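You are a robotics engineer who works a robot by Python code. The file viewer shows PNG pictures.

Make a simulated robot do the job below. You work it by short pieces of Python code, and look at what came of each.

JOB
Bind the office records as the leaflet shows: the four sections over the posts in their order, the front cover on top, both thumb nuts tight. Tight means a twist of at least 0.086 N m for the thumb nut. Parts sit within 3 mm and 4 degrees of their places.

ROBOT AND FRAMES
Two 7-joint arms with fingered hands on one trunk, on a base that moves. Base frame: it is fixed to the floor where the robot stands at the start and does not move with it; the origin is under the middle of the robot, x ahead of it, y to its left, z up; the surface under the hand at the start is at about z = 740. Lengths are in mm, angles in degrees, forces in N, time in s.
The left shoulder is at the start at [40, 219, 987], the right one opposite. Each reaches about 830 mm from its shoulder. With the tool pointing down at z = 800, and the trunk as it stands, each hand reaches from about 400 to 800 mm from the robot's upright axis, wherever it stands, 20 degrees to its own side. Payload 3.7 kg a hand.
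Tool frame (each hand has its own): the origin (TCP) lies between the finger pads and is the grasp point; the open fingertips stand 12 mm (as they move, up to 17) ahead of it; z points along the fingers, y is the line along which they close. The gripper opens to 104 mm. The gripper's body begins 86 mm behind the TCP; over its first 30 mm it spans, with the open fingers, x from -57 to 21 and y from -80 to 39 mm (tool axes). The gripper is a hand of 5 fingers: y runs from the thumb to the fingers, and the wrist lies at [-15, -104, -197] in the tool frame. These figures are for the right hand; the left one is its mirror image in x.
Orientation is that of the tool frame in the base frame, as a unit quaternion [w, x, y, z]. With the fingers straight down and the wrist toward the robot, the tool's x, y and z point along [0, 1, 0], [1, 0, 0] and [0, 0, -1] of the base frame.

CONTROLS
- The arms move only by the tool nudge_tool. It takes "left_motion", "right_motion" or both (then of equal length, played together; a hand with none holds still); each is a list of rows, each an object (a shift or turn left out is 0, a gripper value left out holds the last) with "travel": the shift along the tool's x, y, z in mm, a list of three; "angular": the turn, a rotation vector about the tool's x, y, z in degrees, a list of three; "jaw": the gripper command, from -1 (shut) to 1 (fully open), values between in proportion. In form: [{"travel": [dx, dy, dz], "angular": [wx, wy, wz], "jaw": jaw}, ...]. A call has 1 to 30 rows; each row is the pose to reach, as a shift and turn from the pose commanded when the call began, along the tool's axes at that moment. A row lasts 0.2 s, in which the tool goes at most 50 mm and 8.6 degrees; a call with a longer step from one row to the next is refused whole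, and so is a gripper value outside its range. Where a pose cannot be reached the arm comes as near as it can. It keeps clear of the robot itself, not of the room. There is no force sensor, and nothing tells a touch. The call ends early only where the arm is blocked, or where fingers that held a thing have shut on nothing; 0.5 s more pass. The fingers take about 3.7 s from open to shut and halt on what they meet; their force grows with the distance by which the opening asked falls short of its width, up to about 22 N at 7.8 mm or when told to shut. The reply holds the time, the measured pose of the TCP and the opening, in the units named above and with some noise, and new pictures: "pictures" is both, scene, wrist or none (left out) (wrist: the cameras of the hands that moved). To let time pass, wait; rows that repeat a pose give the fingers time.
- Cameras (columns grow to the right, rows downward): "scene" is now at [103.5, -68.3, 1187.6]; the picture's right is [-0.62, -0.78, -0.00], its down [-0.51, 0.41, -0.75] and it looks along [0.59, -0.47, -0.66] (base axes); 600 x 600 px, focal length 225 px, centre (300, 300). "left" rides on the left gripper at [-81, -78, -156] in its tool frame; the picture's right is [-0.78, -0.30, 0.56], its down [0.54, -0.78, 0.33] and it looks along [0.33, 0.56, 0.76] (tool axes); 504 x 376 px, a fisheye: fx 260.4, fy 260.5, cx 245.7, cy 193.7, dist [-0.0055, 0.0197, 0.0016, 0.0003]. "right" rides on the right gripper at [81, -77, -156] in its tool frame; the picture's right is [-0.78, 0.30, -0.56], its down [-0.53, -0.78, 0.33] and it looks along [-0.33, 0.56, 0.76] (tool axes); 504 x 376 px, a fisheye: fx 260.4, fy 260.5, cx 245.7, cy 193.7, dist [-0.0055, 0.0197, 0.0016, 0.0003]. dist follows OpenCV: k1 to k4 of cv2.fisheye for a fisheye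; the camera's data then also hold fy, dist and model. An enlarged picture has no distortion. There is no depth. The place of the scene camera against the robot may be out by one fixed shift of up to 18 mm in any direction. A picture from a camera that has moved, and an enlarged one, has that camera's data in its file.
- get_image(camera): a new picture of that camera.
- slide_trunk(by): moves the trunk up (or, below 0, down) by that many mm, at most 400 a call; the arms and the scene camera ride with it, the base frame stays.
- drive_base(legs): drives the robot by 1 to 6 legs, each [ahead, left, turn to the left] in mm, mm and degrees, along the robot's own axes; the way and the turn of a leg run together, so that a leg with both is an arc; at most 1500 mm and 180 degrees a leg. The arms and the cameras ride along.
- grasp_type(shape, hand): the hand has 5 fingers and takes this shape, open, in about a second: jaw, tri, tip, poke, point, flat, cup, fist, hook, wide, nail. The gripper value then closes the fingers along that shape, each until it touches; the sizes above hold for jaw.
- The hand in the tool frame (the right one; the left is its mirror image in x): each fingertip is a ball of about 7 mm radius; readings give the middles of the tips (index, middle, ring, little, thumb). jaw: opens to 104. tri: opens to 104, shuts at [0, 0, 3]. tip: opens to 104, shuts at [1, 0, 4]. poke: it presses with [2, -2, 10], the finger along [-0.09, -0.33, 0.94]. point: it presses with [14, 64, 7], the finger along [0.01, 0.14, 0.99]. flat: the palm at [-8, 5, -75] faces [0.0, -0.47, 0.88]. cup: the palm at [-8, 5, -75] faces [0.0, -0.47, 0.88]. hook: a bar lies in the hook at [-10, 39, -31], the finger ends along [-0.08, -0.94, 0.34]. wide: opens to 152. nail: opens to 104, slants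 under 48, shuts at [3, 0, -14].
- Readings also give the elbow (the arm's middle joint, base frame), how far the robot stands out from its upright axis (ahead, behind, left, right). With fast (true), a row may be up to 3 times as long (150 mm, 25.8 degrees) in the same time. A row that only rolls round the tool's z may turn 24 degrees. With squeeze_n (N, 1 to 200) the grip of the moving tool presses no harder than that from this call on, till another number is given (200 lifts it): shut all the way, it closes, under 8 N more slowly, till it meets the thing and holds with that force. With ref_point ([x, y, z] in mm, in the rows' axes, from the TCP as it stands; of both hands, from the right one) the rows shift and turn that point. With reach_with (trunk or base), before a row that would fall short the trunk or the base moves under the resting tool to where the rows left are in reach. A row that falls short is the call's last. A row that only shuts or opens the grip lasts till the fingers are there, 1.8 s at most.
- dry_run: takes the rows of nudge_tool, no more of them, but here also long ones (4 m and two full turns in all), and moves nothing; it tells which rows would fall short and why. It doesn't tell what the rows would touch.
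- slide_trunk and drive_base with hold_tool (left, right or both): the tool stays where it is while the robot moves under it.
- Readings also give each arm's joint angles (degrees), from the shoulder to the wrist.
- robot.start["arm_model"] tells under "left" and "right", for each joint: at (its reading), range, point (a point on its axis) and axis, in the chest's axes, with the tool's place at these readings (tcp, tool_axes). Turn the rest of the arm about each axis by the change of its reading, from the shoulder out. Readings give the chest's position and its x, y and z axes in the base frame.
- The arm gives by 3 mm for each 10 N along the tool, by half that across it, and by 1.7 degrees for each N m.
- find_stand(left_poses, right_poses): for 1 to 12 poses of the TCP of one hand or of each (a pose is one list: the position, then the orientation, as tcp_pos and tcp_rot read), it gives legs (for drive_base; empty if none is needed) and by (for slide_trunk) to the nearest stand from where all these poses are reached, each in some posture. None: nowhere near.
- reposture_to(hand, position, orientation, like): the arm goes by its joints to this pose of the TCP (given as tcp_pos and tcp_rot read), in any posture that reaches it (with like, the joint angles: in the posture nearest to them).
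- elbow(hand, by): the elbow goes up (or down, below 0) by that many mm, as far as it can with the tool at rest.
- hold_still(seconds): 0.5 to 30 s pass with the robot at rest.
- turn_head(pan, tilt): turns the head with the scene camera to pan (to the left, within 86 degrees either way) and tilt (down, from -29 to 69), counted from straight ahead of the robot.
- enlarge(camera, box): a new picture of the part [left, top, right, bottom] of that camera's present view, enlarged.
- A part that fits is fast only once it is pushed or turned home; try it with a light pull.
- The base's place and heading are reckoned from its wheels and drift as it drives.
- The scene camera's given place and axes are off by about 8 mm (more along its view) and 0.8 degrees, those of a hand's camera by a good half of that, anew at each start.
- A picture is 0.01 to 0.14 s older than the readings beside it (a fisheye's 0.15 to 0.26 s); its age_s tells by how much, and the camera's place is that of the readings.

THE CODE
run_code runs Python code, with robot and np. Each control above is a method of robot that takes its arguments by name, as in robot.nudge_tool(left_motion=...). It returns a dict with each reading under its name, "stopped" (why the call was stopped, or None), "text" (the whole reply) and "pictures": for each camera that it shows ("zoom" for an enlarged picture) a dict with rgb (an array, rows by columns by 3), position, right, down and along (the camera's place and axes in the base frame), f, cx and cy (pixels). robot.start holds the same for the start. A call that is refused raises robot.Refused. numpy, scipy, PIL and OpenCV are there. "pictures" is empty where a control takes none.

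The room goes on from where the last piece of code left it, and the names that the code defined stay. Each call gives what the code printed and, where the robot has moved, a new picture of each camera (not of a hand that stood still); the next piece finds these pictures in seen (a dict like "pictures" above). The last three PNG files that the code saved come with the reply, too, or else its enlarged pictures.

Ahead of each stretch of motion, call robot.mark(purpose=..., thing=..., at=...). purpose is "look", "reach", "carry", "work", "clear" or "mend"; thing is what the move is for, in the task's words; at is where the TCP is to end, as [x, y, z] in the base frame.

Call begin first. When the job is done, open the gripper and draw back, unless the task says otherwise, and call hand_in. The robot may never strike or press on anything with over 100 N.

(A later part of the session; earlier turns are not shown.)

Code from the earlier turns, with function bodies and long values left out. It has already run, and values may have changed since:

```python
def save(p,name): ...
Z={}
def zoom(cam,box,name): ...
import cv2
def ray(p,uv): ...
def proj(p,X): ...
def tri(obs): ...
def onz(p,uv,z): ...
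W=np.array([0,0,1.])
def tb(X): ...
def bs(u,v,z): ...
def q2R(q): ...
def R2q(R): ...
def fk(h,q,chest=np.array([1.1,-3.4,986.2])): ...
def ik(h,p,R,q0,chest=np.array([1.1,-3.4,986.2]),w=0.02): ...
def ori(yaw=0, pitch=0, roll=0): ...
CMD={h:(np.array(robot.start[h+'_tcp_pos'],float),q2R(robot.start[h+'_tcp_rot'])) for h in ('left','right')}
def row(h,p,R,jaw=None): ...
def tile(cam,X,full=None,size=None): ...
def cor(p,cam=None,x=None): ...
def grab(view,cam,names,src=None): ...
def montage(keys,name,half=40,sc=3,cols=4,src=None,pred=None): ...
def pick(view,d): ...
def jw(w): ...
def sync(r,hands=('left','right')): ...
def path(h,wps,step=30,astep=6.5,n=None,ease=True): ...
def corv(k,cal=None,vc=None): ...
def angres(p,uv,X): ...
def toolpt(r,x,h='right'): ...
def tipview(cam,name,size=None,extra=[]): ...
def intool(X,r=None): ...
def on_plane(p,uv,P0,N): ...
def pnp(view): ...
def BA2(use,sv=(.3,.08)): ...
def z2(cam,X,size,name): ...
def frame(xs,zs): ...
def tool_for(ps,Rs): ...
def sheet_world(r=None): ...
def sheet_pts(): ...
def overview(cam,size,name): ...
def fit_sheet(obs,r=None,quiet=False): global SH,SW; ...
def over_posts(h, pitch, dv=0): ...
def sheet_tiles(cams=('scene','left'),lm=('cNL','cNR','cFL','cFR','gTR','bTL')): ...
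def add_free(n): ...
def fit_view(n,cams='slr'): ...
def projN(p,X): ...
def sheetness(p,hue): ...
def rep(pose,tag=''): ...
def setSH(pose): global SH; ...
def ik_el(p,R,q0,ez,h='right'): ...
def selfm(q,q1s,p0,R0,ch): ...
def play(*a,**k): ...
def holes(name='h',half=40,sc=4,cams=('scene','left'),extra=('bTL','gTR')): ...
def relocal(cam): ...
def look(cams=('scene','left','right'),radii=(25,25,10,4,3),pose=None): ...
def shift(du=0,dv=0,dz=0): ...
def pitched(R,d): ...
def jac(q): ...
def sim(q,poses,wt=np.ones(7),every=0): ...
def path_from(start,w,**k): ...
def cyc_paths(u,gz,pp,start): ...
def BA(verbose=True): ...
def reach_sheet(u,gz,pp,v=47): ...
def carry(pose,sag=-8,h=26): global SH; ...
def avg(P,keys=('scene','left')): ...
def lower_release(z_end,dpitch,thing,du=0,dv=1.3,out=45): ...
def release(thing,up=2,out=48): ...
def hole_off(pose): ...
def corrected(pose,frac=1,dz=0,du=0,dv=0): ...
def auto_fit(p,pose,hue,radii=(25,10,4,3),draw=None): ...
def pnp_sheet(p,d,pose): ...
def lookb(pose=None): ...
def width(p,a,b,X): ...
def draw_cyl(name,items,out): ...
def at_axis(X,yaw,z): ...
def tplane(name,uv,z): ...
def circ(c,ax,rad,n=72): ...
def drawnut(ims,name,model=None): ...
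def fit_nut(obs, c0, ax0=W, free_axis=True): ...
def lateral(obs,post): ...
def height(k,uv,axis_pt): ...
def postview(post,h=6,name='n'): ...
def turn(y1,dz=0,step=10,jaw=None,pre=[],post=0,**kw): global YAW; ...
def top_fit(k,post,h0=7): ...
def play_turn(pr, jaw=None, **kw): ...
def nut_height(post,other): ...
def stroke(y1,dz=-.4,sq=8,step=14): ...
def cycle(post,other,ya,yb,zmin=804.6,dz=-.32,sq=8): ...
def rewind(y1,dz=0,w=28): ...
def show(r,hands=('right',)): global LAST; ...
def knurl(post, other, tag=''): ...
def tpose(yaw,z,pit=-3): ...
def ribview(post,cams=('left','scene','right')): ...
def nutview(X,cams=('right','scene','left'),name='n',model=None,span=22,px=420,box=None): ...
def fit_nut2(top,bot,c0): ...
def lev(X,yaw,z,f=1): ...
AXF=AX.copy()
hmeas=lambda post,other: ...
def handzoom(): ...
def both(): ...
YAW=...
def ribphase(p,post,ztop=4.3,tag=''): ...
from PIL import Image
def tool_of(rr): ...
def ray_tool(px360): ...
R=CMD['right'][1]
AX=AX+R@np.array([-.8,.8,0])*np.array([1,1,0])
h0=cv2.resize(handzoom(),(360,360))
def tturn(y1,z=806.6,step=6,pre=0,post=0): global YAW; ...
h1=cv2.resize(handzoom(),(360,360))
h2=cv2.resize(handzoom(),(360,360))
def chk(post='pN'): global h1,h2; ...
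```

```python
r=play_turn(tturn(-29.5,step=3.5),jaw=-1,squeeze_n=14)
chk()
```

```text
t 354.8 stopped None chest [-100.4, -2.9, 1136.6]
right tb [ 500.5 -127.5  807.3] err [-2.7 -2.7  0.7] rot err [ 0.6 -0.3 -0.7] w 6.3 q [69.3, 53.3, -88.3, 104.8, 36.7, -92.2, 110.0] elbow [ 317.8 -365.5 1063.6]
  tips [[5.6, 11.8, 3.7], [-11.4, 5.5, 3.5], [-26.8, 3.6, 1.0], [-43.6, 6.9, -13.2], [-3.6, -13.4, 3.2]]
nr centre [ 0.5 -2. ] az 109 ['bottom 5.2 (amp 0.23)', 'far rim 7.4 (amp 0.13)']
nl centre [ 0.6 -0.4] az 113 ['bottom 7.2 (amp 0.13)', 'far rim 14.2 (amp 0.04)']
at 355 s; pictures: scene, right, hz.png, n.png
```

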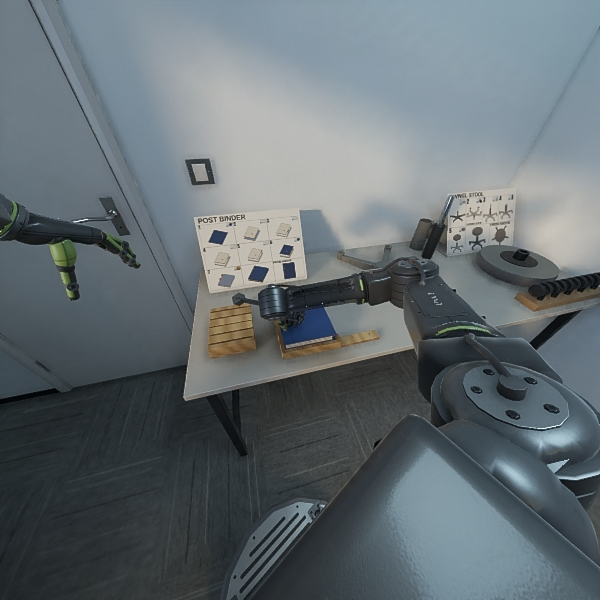

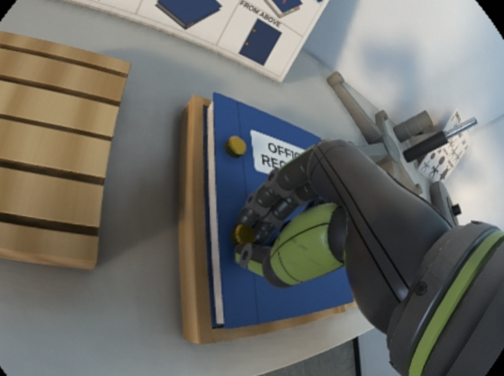

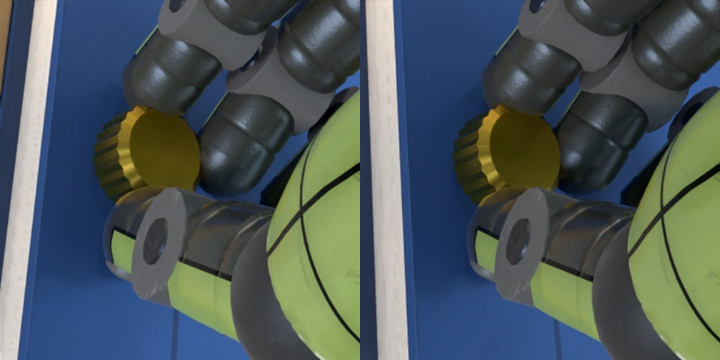

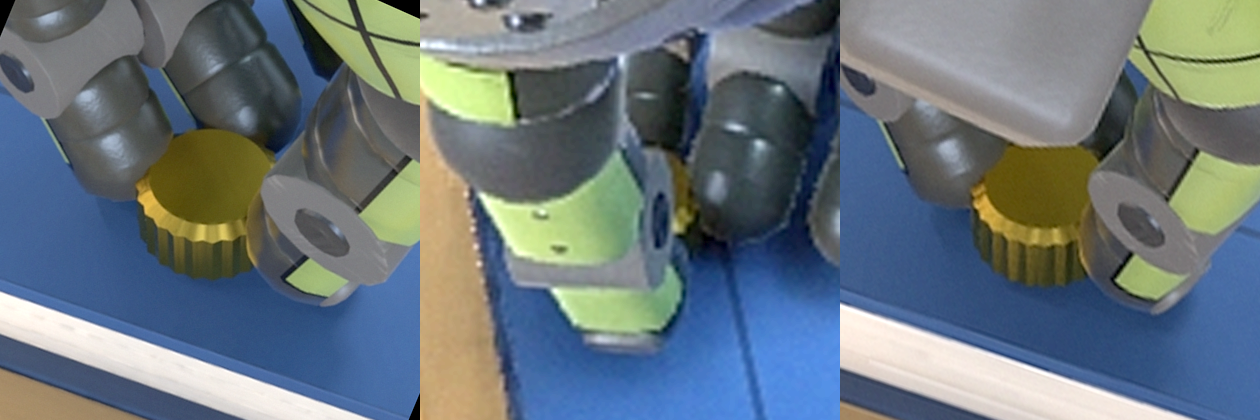

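```python
AX=AX+CMD['right'][1]@np.array([.7,0,0])*np.array([1,1,0])
robot.mark(purpose='work',thing='near thumb nut',at=[float(x) for x in tpose(-43.5,806.6)[0]])
r=play_turn(tturn(-43.5,step=3.5),jaw=-1,squeeze_n=18)
chk()
print([ (j['at'],j['range']) for j in robot.start['arm_model']['right']['joints']] if 'joints' in robot.start['arm_model']['right'] else robot.start['arm_model']['right'].keys())
```

```text
t 355.9 stopped None chest [-100.5, -0.9, 1135.3]
right tb [ 500.1 -126.5  807.4] err [-3.8 -2.1  0.8] rot err [ 0.4 -0.6 -0.4] w 6.1 q [69.5, 48.2, -87.2, 99.2, 40.7, -100.9, 120.0] elbow [ 326.5 -337.8 1058.7]
  tips [[5.5, 11.8, 3.9], [-10.7, 6.2, 2.3], [-26.8, 3.6, 1.0], [-43.6, 6.9, -13.2], [-3.2, -12.3, 2.5]]
nr centre [ 0.5 -2.4] az 94 ['bottom 4.6 (amp 0.21)', 'far rim 2.7 (amp 0.13)']
nl centre [ 0.5 -0.2] az 113 ['bottom 5.5 (amp 0.10)', 'far rim 5.4 (amp 0.07)']
dict_keys(['at', 'range', 'point', 'axis', 'slides', 'tcp', 'tool_axes'])
at 356 s; pictures: scene, right, hz.png, n.png
```

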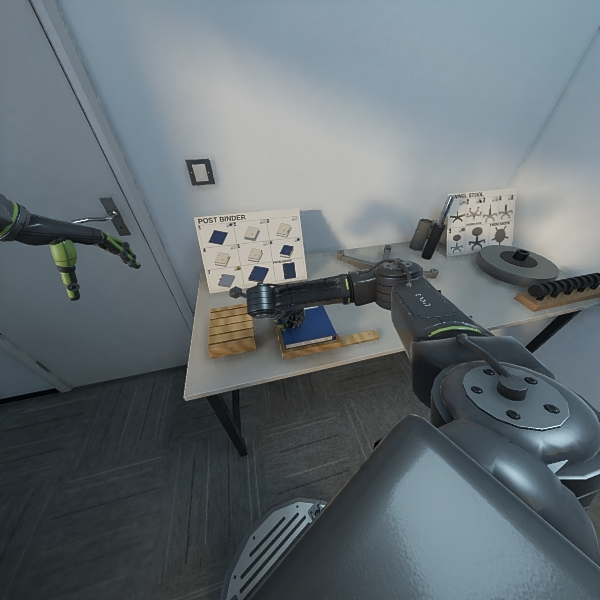

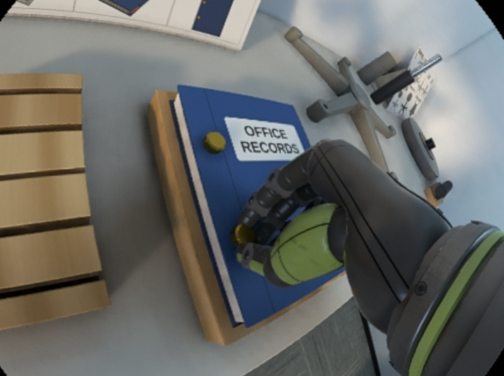

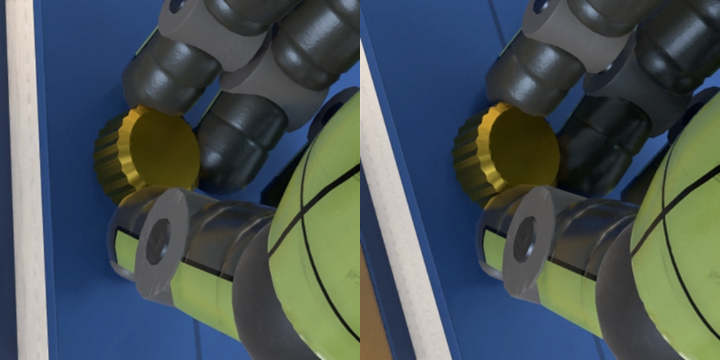

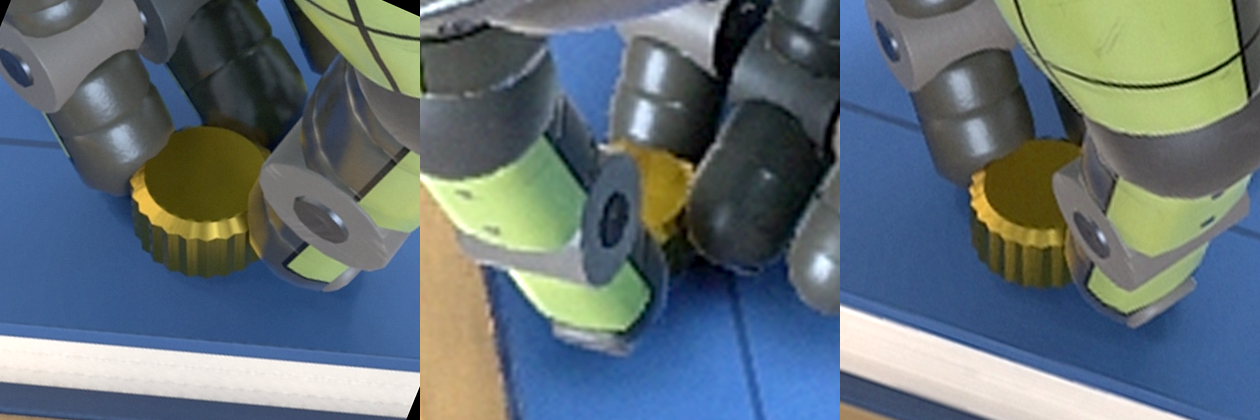

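```python
print(robot.start['arm_model']['right']['range'])
r=play_turn(tturn(-51.5,step=3),jaw=-1,squeeze_n=18)
chk()
```

```text
[[-66.0, 170.0], [-23.0, 147.0], [-147.0, 147.0], [2.0, 144.0], [-164.0, 164.0], [-115.0, 115.0], [-172.0, 172.0]]
t 356.7 stopped None chest [-100.6, -0.7, 1135.3]
right tb [ 500.4 -125.9  807.5] err [-3.6 -1.4  0.9] rot err [ 0.1 -0.6 -0.7] w 6.1 q [68.9, 45.4, -85.6, 95.4, 42.5, -105.4, 124.8] elbow [ 331.7 -322.8 1054.9]
  tips [[5.5, 11.8, 3.9], [-10.7, 6.2, 2.3], [-26.8, 3.6, 1.0], [-43.6, 6.9, -13.2], [-3.2, -12.3, 2.5]]
nr centre [ 0.4 -2. ] az 87 ['bottom 5.6 (amp 0.24)', 'far rim 13.5 (amp 0.06)']
nl centre [1.4 2.9] az 113 ['bottom 7.3 (amp 0.08)', 'far rim 11.2 (amp 0.06)']
at 357 s; pictures: scene, right, hz.png, n.png
```

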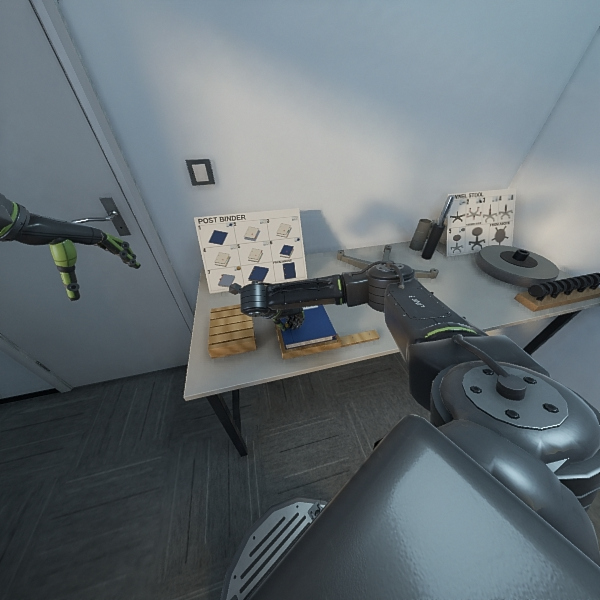

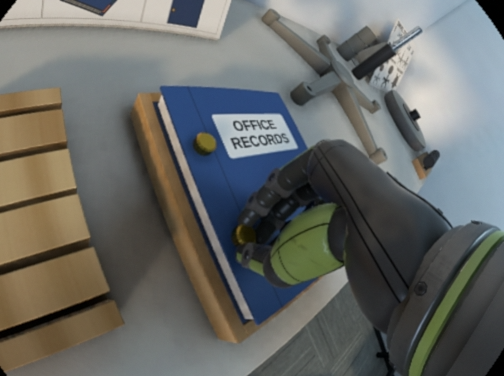

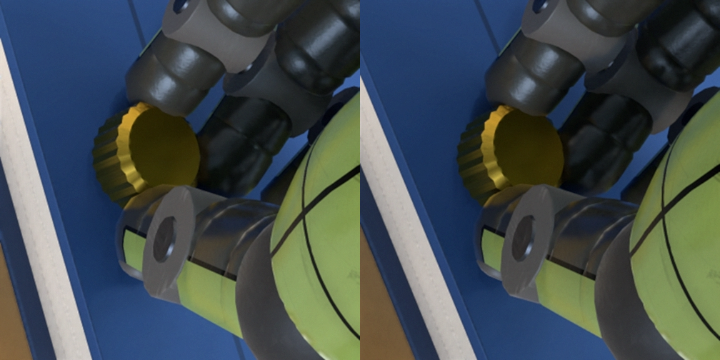

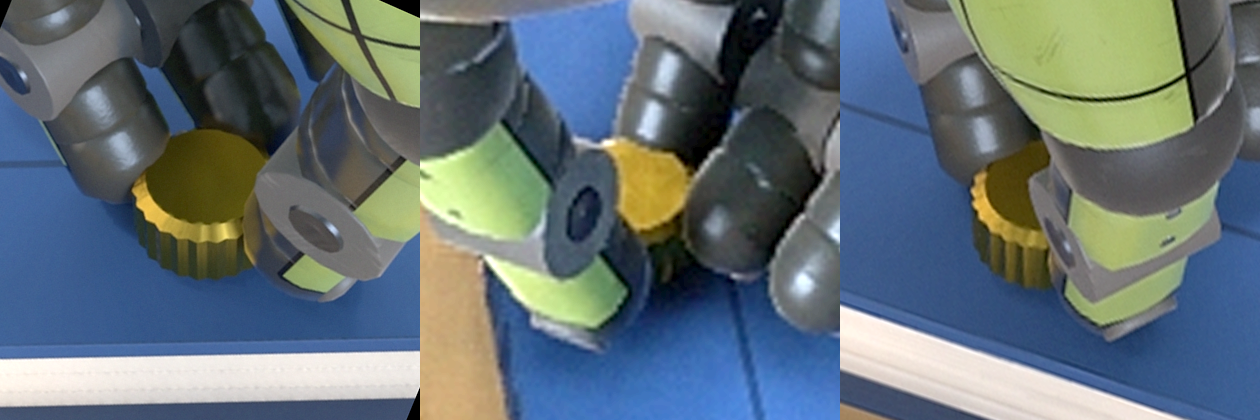

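```python
AXN=AX.copy()
p0,R0=CMD['right']
robot.mark(purpose='clear',thing='near thumb nut',at=[float(x) for x in p0+18*W])
r=play(right=[(p0,R0),(p0+3*W,R0),(p0+10*W,R0)],jaw=jw(30))
w1=tpose(-40,828)
AX=AXF.copy();YAW=50.
w2=tpose(40,828);w3=tpose(YAW,819.5)
robot.mark(purpose='reach',thing='far thumb nut',at=[float(x) for x in tpose(YAW,806.6)[0]])
pr=path('right',[w1,w2,w3],step=15,astep=7.5)
print(len(pr),[np.round(tb(p),0).tolist() for p,R in pr])
print(r['right_fingertips'])
assert r['right_grip_width']>22
r=play(right=pr,jaw=jw(30))
chk('pF')
```

```text
t 358.5 stopped None chest [-97.0, -2.2, 1135.9]
right tb [ 503.3 -124.9  816.4] err [-0.7 -0.4 -0.2] rot err [ 0.1 -0.2 -0.4] w 31.1 q [69.6, 45.6, -84.8, 96.2, 42.7, -106.5, 125.0] elbow [ 329.9 -323.3 1055.8]
  tips [[5.6, 21.9, 4.0], [-10.9, 22.6, 4.0], [-27.8, 22.8, 0.2], [-43.5, 24.2, -12.2], [0.1, -22.7, 3.7]]
16 [[504.0, -124.0, 820.0], [504.0, -124.0, 827.0], [504.0, -124.0, 828.0], [508.0, -124.0, 828.0], [514.0, -124.0, 828.0], [522.0, -124.0, 828.0], [531.0, -124.0, 828.0], [541.0, -124.0, 828.0], [551.0, -124.0, 828.0], [561.0, -124.0, 828.0], [569.0, -124.0, 828.0], [575.0, -124.0, 828.0], [580.0, -124.0, 828.0], [581.0, -124.0, 828.0], [581.0, -125.0, 823.0], [580.0, -125.0, 819.0]]
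[[5.6, 21.9, 4.0], [-10.9, 22.6, 4.0], [-27.8, 22.8, 0.2], [-43.5, 24.2, -12.2], [0.1, -22.7, 3.7]]
t 362.0 stopped None chest [-98.1, -2.3, 1136.4]
right tb [ 581.2 -123.2  818.4] err [ 0.8  1.4 -1.1] rot err [-0.1  0.5 -0.3] w 30.6 q [74.1, 62.4, -90.2, 80.0, 92.8, -34.9, -11.3] elbow [ 299.5 -403.6 1090.3]
  tips [[5.6, 21.9, 4.0], [-10.9, 22.6, 4.0], [-27.8, 22.8, 0.2], [-43.5, 24.2, -12.2], [0.1, -22.7, 3.7]]
nr centre [-2.5  1.2] az -172 ['bottom 1.8 (amp 0.18)', 'far rim 2.3 (amp 0.13)']
nl centre [ 0.9 -0.8] az 123 ['bottom 14.3 (amp 0.12)', 'far rim 14.8 (amp 0.05)']
at 362 s; pictures: scene, right, hz.png, n.png
```

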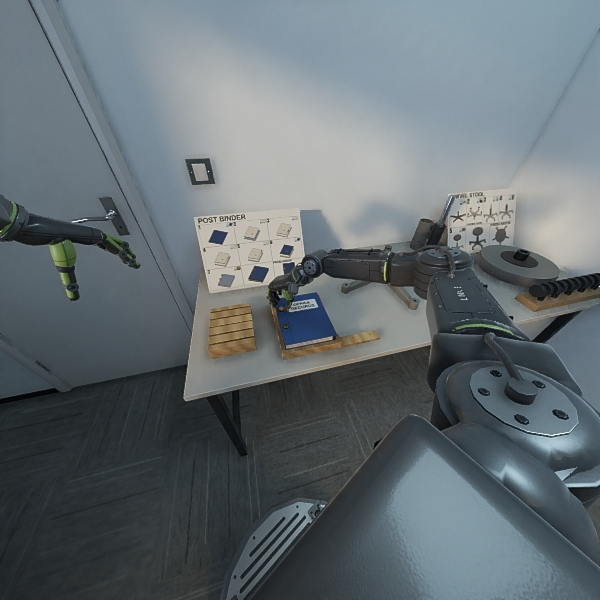

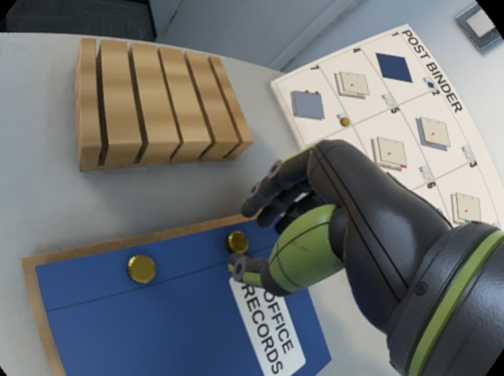

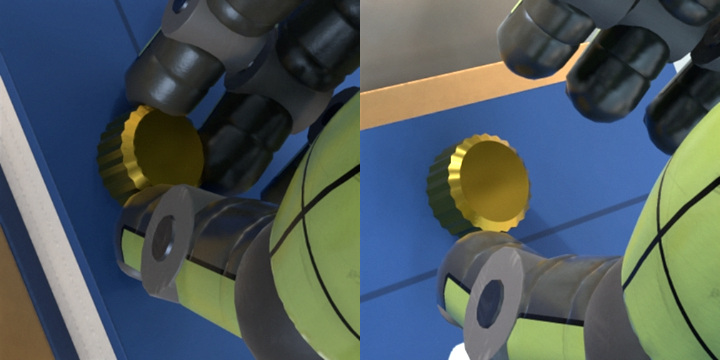

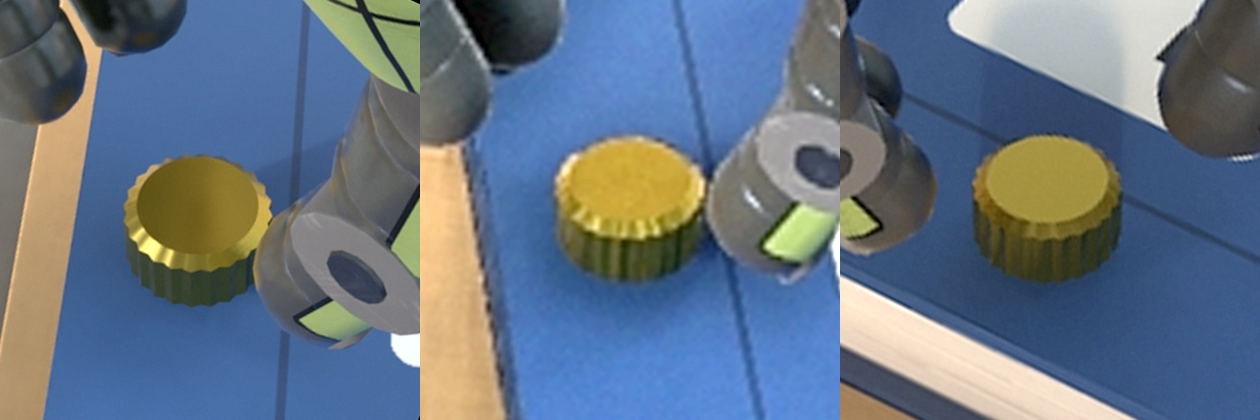

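```python
o,d=ray_tool((134,180));c=o+d*(12.7-o[2])/d[2];print(np.round(c,1))
dlt=np.array([c[0]+3.5,c[1]-4.2,0]);print(dlt);assert np.linalg.norm(dlt)<3.5
AX=AX+CMD['right'][1]@dlt*np.array([1,1,0])
r=play(right=[tpose(YAW,z) for z in(816,811,807.8,806.6)],jaw=jw(30))
h2=cv2.resize(handzoom(),(360,360))
robot.mark(purpose='work',thing='far thumb nut',at=[float(x) for x in tpose(26,806.6)[0]])
r=play_turn(tturn(28,pre=1),jaw=-1,squeeze_n=11)
chk('pF')
if r['right_fingertips'][4][0]<0 and r['right_fingertips'][4][1]<-10:
    r=play_turn(tturn(20,step=4),jaw=-1,squeeze_n=14)
    chk('pF')
```

```text
[-2.6  2.7 12.7]
[ 0.9 -1.5  0. ]
t 363.0 stopped None chest [-99.5, -0.9, 1136.2]
right tb [ 579.  -126.4  808.6] err [ 0.1 -1.2  2. ] rot err [-0.2  0.3 -0. ] w 30.8 q [72.7, 62.1, -90.2, 79.4, 92.7, -33.5, -11.5] elbow [ 298.2 -401.9 1087.9]
  tips [[5.6, 21.9, 4.0], [-10.9, 22.6, 4.0], [-27.8, 22.8, 0.2], [-43.5, 24.2, -12.2], [0.1, -22.7, 3.7]]
t 365.6 stopped None chest [-98.5, -1.2, 1135.4]
right tb [ 578.9 -123.8  808.1] err [-0.2  1.   1.5] rot err [ 0.1  0.5 -0.7] w 9.6 q [75.3, 62.3, -94.5, 88.2, 58.7, -37.5, 39.1] elbow [ 300.9 -399.8 1093. ]
  tips [[5.7, 11.4, 4.6], [-11.1, 11.6, 5.2], [-27.6, 6.0, -0.1], [-42.9, 8.7, -11.6], [-1.5, -12.6, 3.2]]
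nr centre [-0.3 -0.4] az 166 ['bottom 4.5 (amp 0.11)', 'far rim 4.4 (amp 0.02)']
nl centre [ 0.4 -0.4] az 123 ['bottom 6.3 (amp 0.21)', 'far rim 6.0 (amp 0.08)']
t 366.4 stopped None chest [-98.2, -1.1, 1135.4]
right tb [ 579.2 -123.6  807.9] err [-0.1  1.   1.3] rot err [ 0.4  0.3 -0.3] w 9.8 q [74.1, 61.5, -92.8, 90.2, 50.0, -43.5, 52.8] elbow [ 300.9 -401.6 1088.2]
  tips [[6.5, 10.6, 3.6], [-10.6, 12.2, 4.0], [-27.6, 6.0, -0.1], [-42.9, 8.7, -11.6], [-0.9, -13.2, 1.8]]
nr centre [ 0.9 -0.9] az 158 ['bottom 9.2 (amp 0.07)', 'far rim 14.7 (amp 0.07)']
nl centre [ 0.4 -0.5] az 123 ['bottom 9.6 (amp 0.13)', 'far rim 14.6 (amp 0.02)']
at 366 s; pictures: scene, right, hz.png, n.png
```

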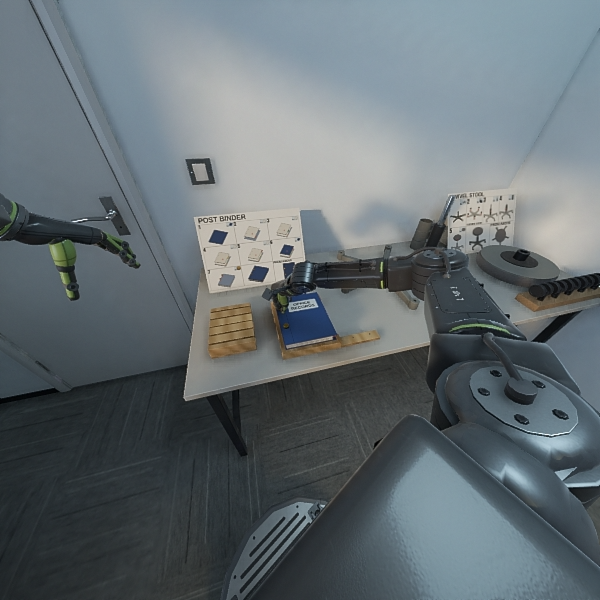

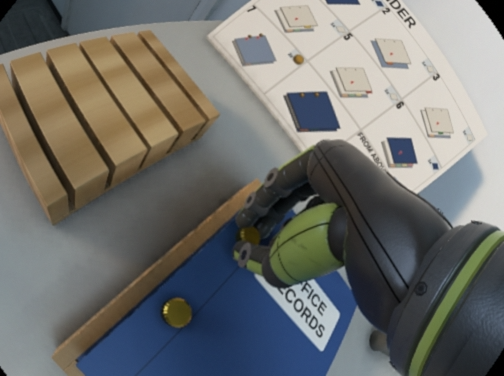

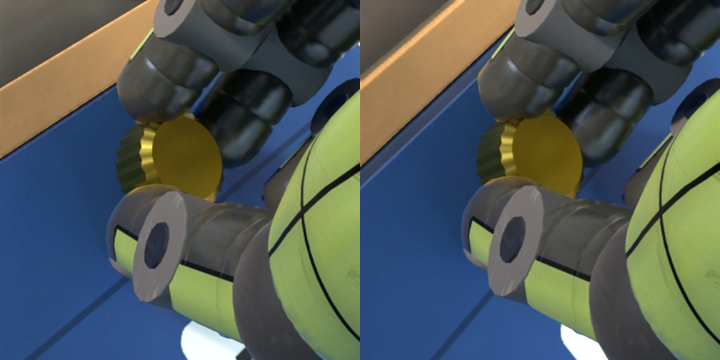

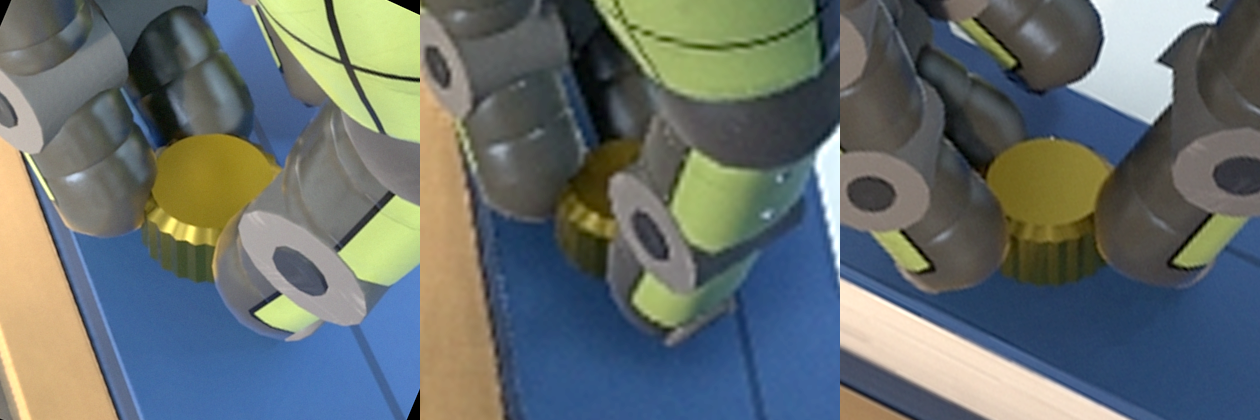

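```python
AX=AX+CMD['right'][1]@np.array([-1.5,0,0])*np.array([1,1,0])
robot.mark(purpose='work',thing='far thumb nut',at=[float(x) for x in tpose(-25.5,806.6)[0]])
r=play_turn(tturn(-17.5,step=6.5),jaw=-1,squeeze_n=14)
chk('pF')
if r['right_fingertips'][4][0]<1 and r['right_fingertips'][4][1]<-10:
    r=play_turn(tturn(-25.5,step=4),jaw=-1,squeeze_n=14)
    chk('pF')
```

```text
t 367.9 stopped None chest [-97.3, -0.8, 1135.9]
right tb [ 581.7 -124.   807.9] err [1.1 1.9 1.3] rot err [ 0.3  0.2 -0.4] w 9.1 q [72.8, 52.1, -90.0, 89.6, 38.1, -73.8, 92.2] elbow [ 320.1 -354.1 1074.6]
  tips [[7.0, 10.8, 2.7], [-10.6, 12.2, 4.0], [-27.6, 6.0, -0.1], [-42.9, 8.7, -11.6], [-1.6, -13.8, 1.8]]
nr centre [-0.7 -1. ] az 120 ['bottom 12.9 (amp 0.27)', 'far rim 10.6 (amp 0.14)']
nl centre [ 0.5 -0.9] az 123 ['bottom 13.6 (amp 0.24)', 'far rim 10.0 (amp 0.05)']
t 368.5 stopped None chest [-97.4, -0.8, 1135.9]
right tb [ 582.1 -123.8  807.9] err [1.2 2.1 1.3] rot err [ 0.4  0.1 -0.7] w 9.1 q [72.5, 49.2, -89.0, 87.2, 38.5, -79.7, 97.7] elbow [ 326.3 -341.3 1066.1]
  tips [[7.0, 10.8, 2.7], [-10.6, 12.2, 4.0], [-27.6, 6.0, -0.1], [-42.9, 8.7, -11.6], [-1.6, -13.8, 1.8]]
nr centre [ 0.1 -0.5] az 113 ['bottom 3.5 (amp 0.33)', 'far rim 2.1 (amp 0.14)']
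nl centre [ 0.6 -0.9] az 123 ['bottom 10.1 (amp 0.01)', 'far rim 7.0 (amp 0.10)']
at 368 s; pictures: scene, right, hz.png, n.png
```

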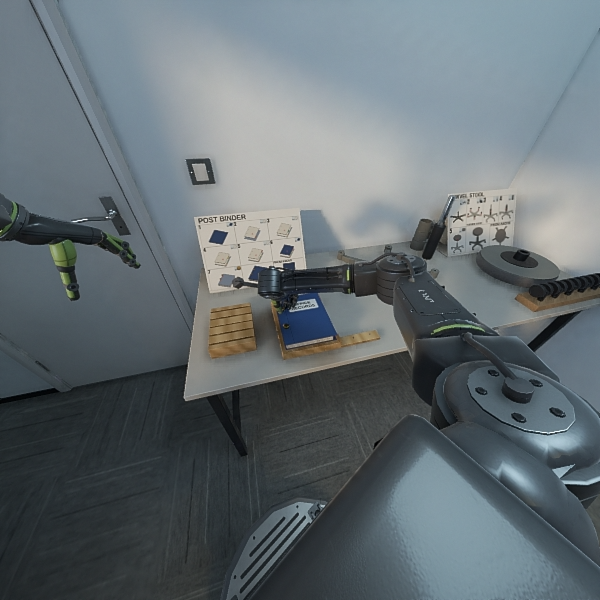

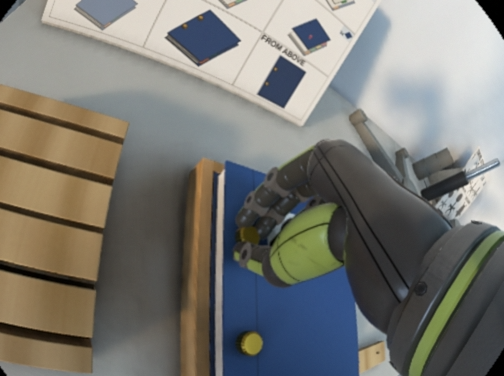

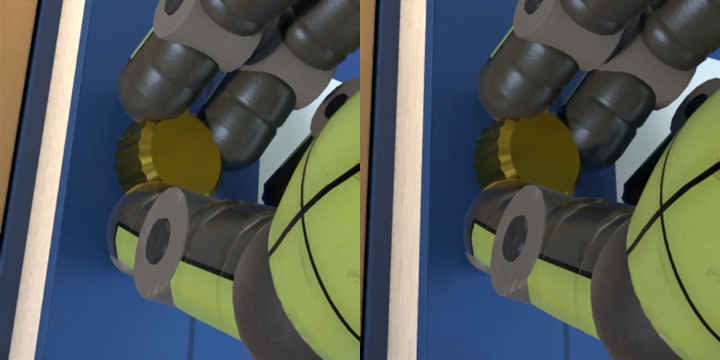

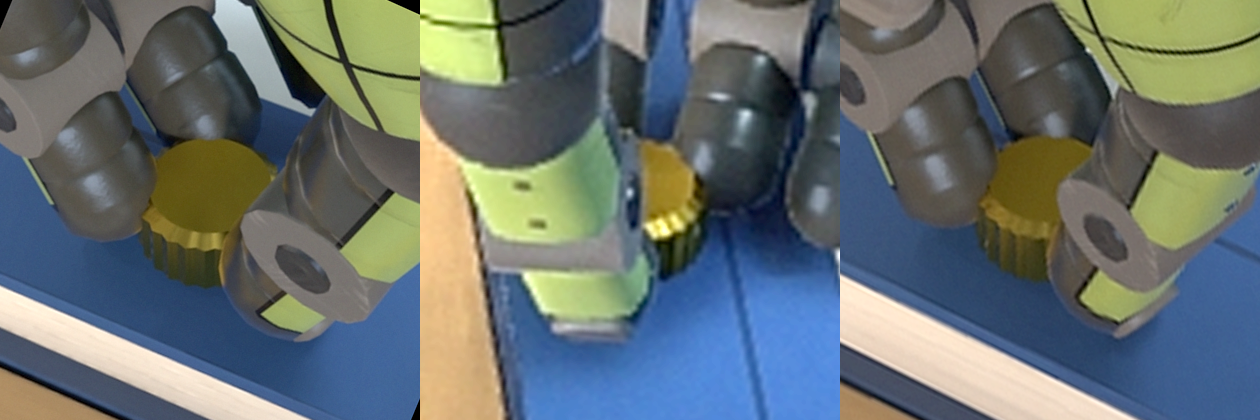

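```python
robot.mark(purpose='work',thing='far thumb nut',at=[float(x) for x in tpose(-71,806.6)[0]])
AX=AX+CMD['right'][1]@np.array([-.5,0,0])*np.array([1,1,0])
r=play_turn(tturn(-63,step=6.5),jaw=-1,squeeze_n=14)
chk('pF')
if r['right_fingertips'][4][0]<1 and r['right_fingertips'][4][1]<-10 and r['right_joint angles'][5]>-108:
    r=play_turn(tturn(-71,step=4),jaw=-1,squeeze_n=14)
    chk('pF')
```

```text
t 370.0 stopped None chest [-96.1, -1.9, 1135.3]
right tb [ 582.6 -127.2  808.3] err [ 1.3 -0.4  1.7] rot err [0.  0.2 0.1] w 6.6 q [72.4, 35.4, -84.6, 67.6, 44.0, -100.8, 120.7] elbow [ 342.5 -264.5 1058.9]
  tips [[4.9, 7.7, 2.8], [-11.3, 9.6, 3.9], [-28.5, 4.2, 0.1], [-43.6, 6.3, -11.1], [11.3, 0.6, -2.1]]
nr centre [-4.8  1.9] az 70 ['bottom 0.0 (amp 0.00)', 'far rim 15.0 (amp 0.03)']
nl centre [-1.6 -0.6] az 123 ['bottom 13.6 (amp 0.13)', 'far rim 6.9 (amp 0.08)']
at 370 s; pictures: scene, right, hz.png, n.png
```

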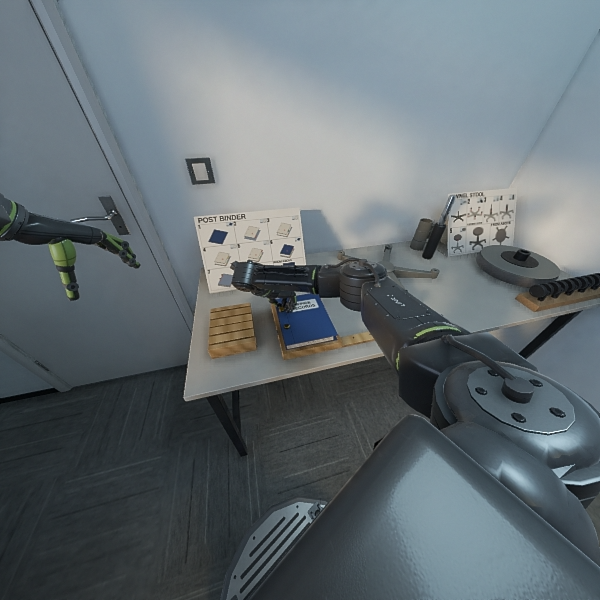

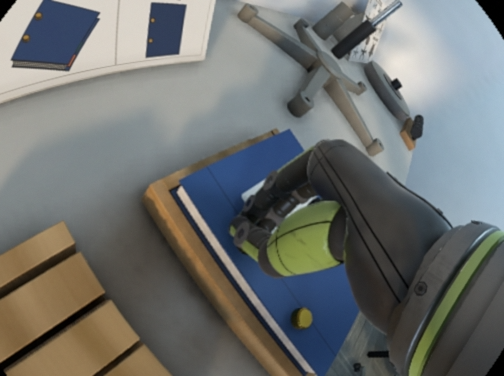

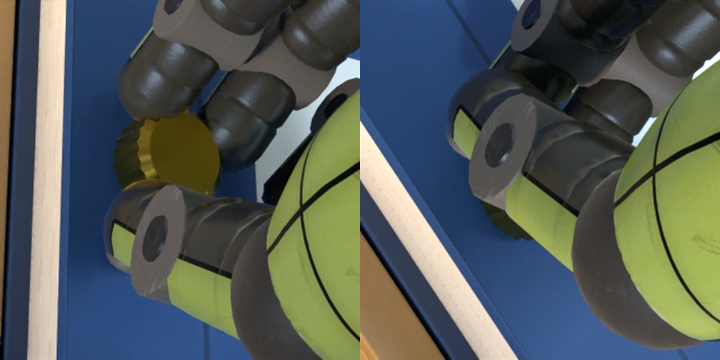

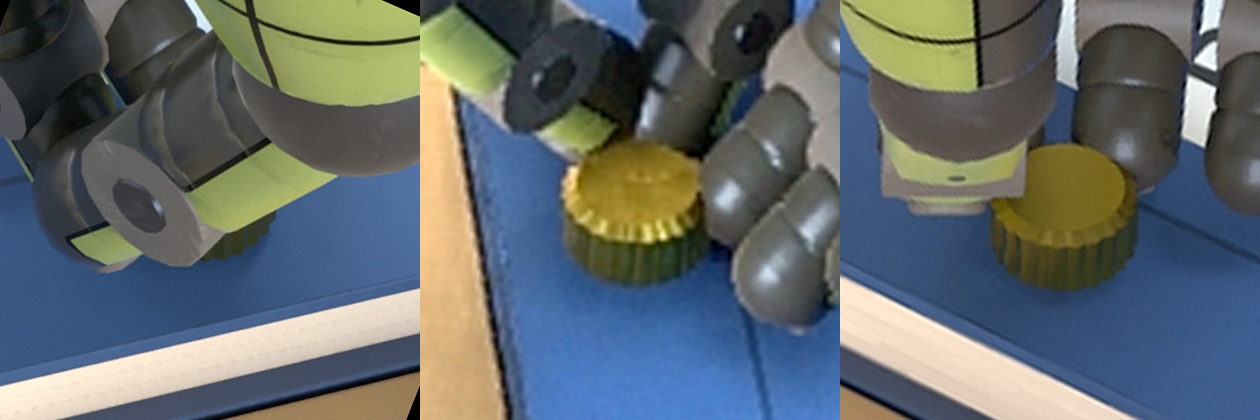

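```python
p,R=CMD['right'];ty=R[:,1].copy();ty[2]=0
robot.mark(purpose='mend',thing='far thumb nut',at=[float(x) for x in tpose(70,818.6)[0]])
r=play(right=[(p+a*ty+b*W,R) for a,b in[(1.5,.7),(4,2),(6.5,4),(8,8),(8,12.5)]],jaw=-1,squeeze_n=2)
NT=np.array([0.,.3,0])
r=play(right=[(p+4*ty+13*W,R),tpose(YAW,819.5)],jaw=jw(30))
r=play_turn(tturn(70,z=819.5,step=20),jaw=jw(30))
chk('pF')
for post in('pF','pN'):
    postview(post,name='m'+post)
```

```text
t 371.5 stopped None chest [-95.7, -2.0, 1135.3]
right tb [ 587.7 -133.6  816.1] err [ 2.7  0.3 -3. ] rot err [0.1 0.1 0.2] w 4.1 q [73.1, 36.5, -84.1, 68.1, 44.3, -101.4, 119.5] elbow [ 346.2 -268.9 1059.6]
  tips [[5.7, 7.1, 4.7], [-11.0, 5.8, 3.6], [-28.5, 4.2, 0.1], [-43.2, 5.4, -12.3], [9.8, -6.8, 1.9]]
t 372.5 stopped None chest [-97.9, -1.7, 1135.8]
right tb [ 581.  -126.6  818.5] err [ 0.9  0.8 -1. ] rot err [ 0.  -0.4 -0. ] w 28.9 q [73.1, 36.0, -83.9, 68.8, 44.5, -102.5, 119.9] elbow [ 341.5 -268.6 1060.5]
  tips [[5.8, 21.2, 4.0], [-10.2, 22.0, 4.0], [-28.0, 21.4, -0.1], [-43.3, 24.8, -12.0], [0.7, -23.0, 2.8]]
t 374.7 stopped None chest [-97.1, -2.8, 1135.0]
right tb [ 580.4 -126.5  818.6] err [ 0.2  1.4 -0.9] rot err [ 0.1  0.3 -0.4] w 28.9 q [70.4, 58.6, -82.4, 67.8, 114.6, -47.8, -50.6] elbow [ 307.8 -386.7 1076.7]
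  tips [[5.8, 21.2, 4.0], [-10.2, 22.0, 4.0], [-28.0, 21.4, -0.1], [-43.3, 24.8, -12.0], [0.7, -23.0, 2.8]]
nr centre [-4.7  0.1] az -151 ['bottom 1.1 (amp 0.24)', 'far rim 0.6 (amp 0.16)']
nl centre [-1.4  0. ] az 123 ['bottom 13.9 (amp 0.14)', 'far rim 13.7 (amp 0.03)']
at 375 s; pictures: scene, right, n.png, mpF.png, mpN.png
```

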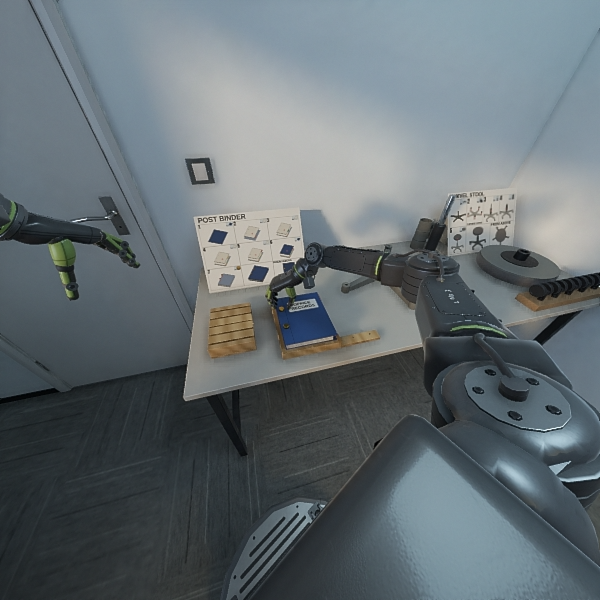

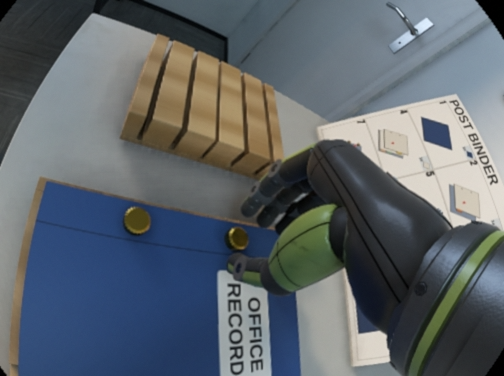

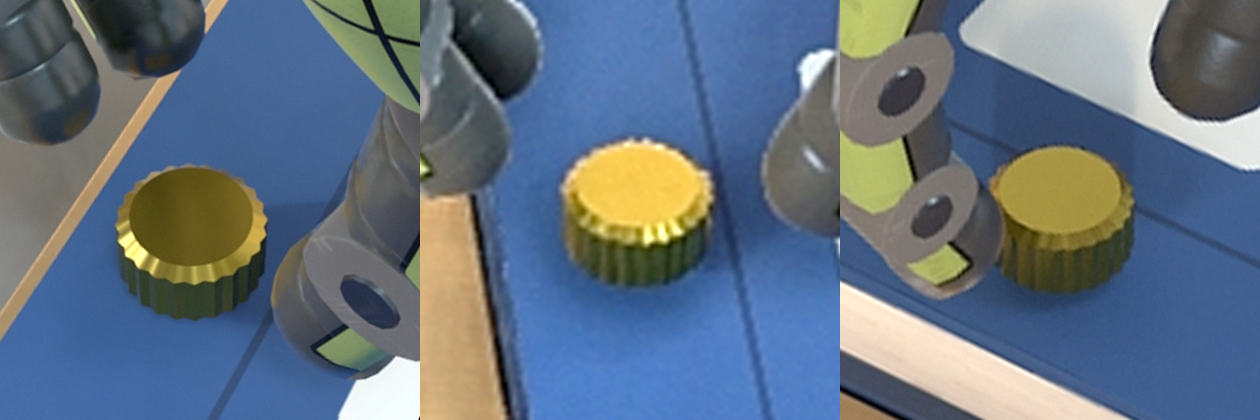

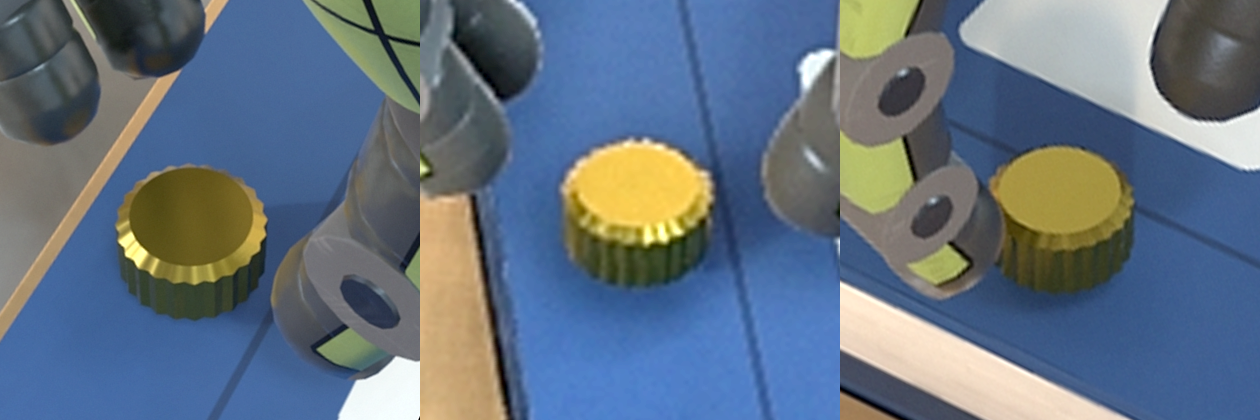

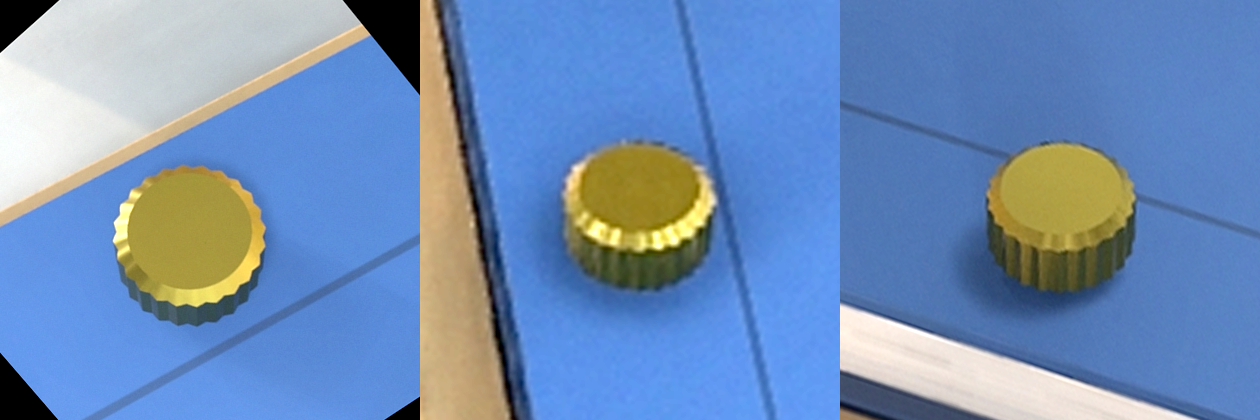

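```python
im=np.clip(cv2.resize(handzoom(),(720,720))*1.6,0,255).astype(np.uint8)
for x in range(0,720,40):
    cv2.line(im,(x,0),(x,8),(255,255,255),1);cv2.line(im,(0,x),(8,x),(255,255,255),1)
Image.fromarray(im).save('hz.png')
for px in((172,162),(167,152),(185,157),(170,156)):
    o,d=ray_tool(px);print(px,np.round(o+d*(1.-o[2])/d[2],1))
ribphase(Z['mpNl'],'pN',tag='near, left');ribphase(Z['mpNr'],'pN',tag='near, right')
```

```text
(172, 162) [-2.6  3.7  1. ]
(167, 152) [-1.   4.8  1. ]
(185, 157) [-4.7  5.8  1. ]
(170, 156) [-1.8  4.4  1. ]
near, left centre [-1.4 -0.2] az 113 ['bottom 5.6 (amp 0.15)', 'far rim 6.2 (amp 0.06)']
near, right centre [-4.2 -2.7] az -116 ['bottom 0.0 (amp 0.00)', 'far rim 8.0 (amp 0.16)']
at 375 s; pictures: hz.png
```

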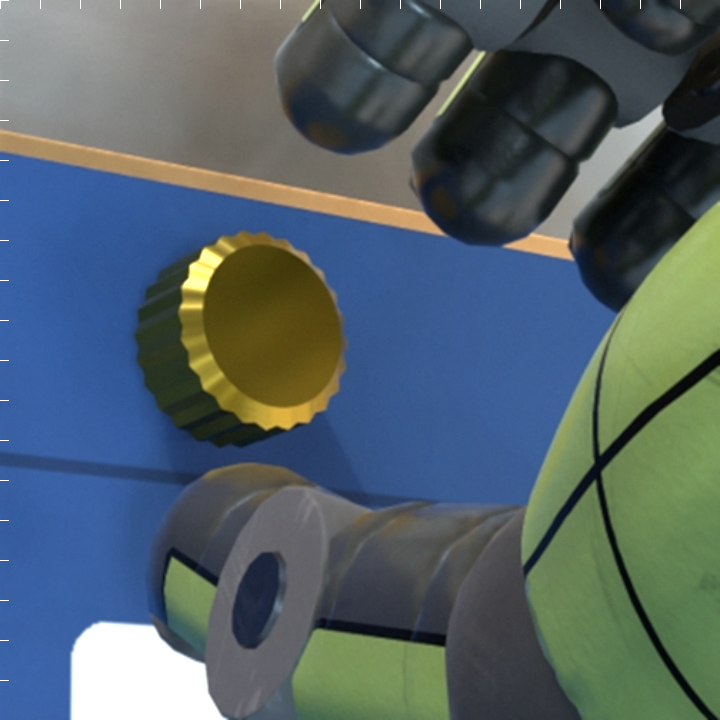

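```python
o,d=ray_tool((136.5,163));c=o+d*(11.6-o[2])/d[2];print(np.round(c,1))
dlt=np.array([c[0]+1.8,c[1]+.55-4.4,0]);print(dlt);assert np.linalg.norm(dlt)<3.5
AX=AX+CMD['right'][1]@dlt*np.array([1,1,0])
r=play(right=[tpose(YAW,z) for z in(816,811,807.8,806.5)],jaw=jw(30))
h2=cv2.resize(handzoom(),(360,360))
def centre(r):
    T=np.array(r['right_fingertips'])[[0,1,4],:2];A=2*(T[0]-T[1:]);b=(T[0]**2).sum()-(T[1:]**2).sum(1);c=np.linalg.solve(A,b)
    print('nut in tool',np.round(c,1),'R %.1f'%np.linalg.norm(c-T[0]),'thumb lead %.1f'%(T[2,0]-c[0]));return c
robot.mark(purpose='work',thing='far thumb nut',at=[float(x) for x in tpose(40,806.5)[0]])
r=play_turn(tturn(47.5,z=806.5,pre=1),jaw=-1,squeeze_n=13);centre(r)
chk('pF')
if r['right_fingertips'][4][0]<.5 and r['right_fingertips'][4][1]<-10:
    r=play_turn(tturn(40,z=806.5,step=4),jaw=-1,squeeze_n=13);centre(r)
    chk('pF')
```

```text
[-1.4  5.3 11.6]
[0.4 1.5 0. ]
t 375.7 stopped None chest [-99.3, -3.8, 1134.8]
right tb [ 579.4 -127.2  808.2] err [-0.9 -0.7  1.7] rot err [ 0.3  0.3 -0.1] w 29.1 q [69.3, 57.8, -82.1, 66.7, 114.7, -47.1, -51.3] elbow [ 307.9 -380.9 1074.1]
  tips [[5.8, 21.2, 4.0], [-10.2, 22.0, 4.0], [-28.0, 21.4, -0.1], [-43.3, 24.8, -12.0], [0.7, -23.0, 2.8]]
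t 378.4 stopped None chest [-99.9, -3.3, 1135.5]
right tb [ 579.9 -126.2  808. ] err [-0.4  0.2  1.5] rot err [ 0.1  0.2 -0.5] w 7.6 q [73.6, 62.2, -91.3, 80.3, 89.4, -33.3, -6.6] elbow [ 297.2 -402.6 1089.5]
  tips [[5.6, 11.5, 4.0], [-11.3, 10.1, 3.3], [-27.8, 5.2, -0.1], [-42.9, 7.5, -12.2], [-3.6, -12.9, 2.8]]
nut in tool [-2.   0.4] R 13.4 thumb lead -1.6
nr centre [-1.6 -0.5] az -174 ['bottom 11.5 (amp 0.20)', 'far rim 5.9 (amp 0.10)']
nl centre [-0.1 -0.4] az 123 ['bottom 13.5 (amp 0.12)', 'far rim 14.2 (amp 0.03)']
t 379.3 stopped None chest [-99.5, -3.7, 1135.5]
right tb [ 580.6 -126.9  808.3] err [ 0.4 -0.6  1.8] rot err [ 0.1  0.1 -0.2] w 6.9 q [74.5, 62.7, -93.0, 83.6, 76.3, -33.3, 12.3] elbow [ 298.9 -402.1 1091.4]
  tips [[5.8, 13.1, 4.2], [-12.1, 7.8, 2.5], [-27.8, 5.2, -0.1], [-42.9, 7.5, -12.2], [-2.6, -12.4, 2.7]]
nut in tool [-0.3  1. ] R 13.6 thumb lead -2.3
nr centre [-1.2 -0.5] az 178 ['bottom 12.5 (amp 0.24)', 'far rim 7.2 (amp 0.06)']
nl centre [ 0.  -0.4] az 123 ['bottom 13.3 (amp 0.13)', 'far rim 11.8 (amp 0.06)']
at 379 s; pictures: scene, right, hz.png, n.png
```

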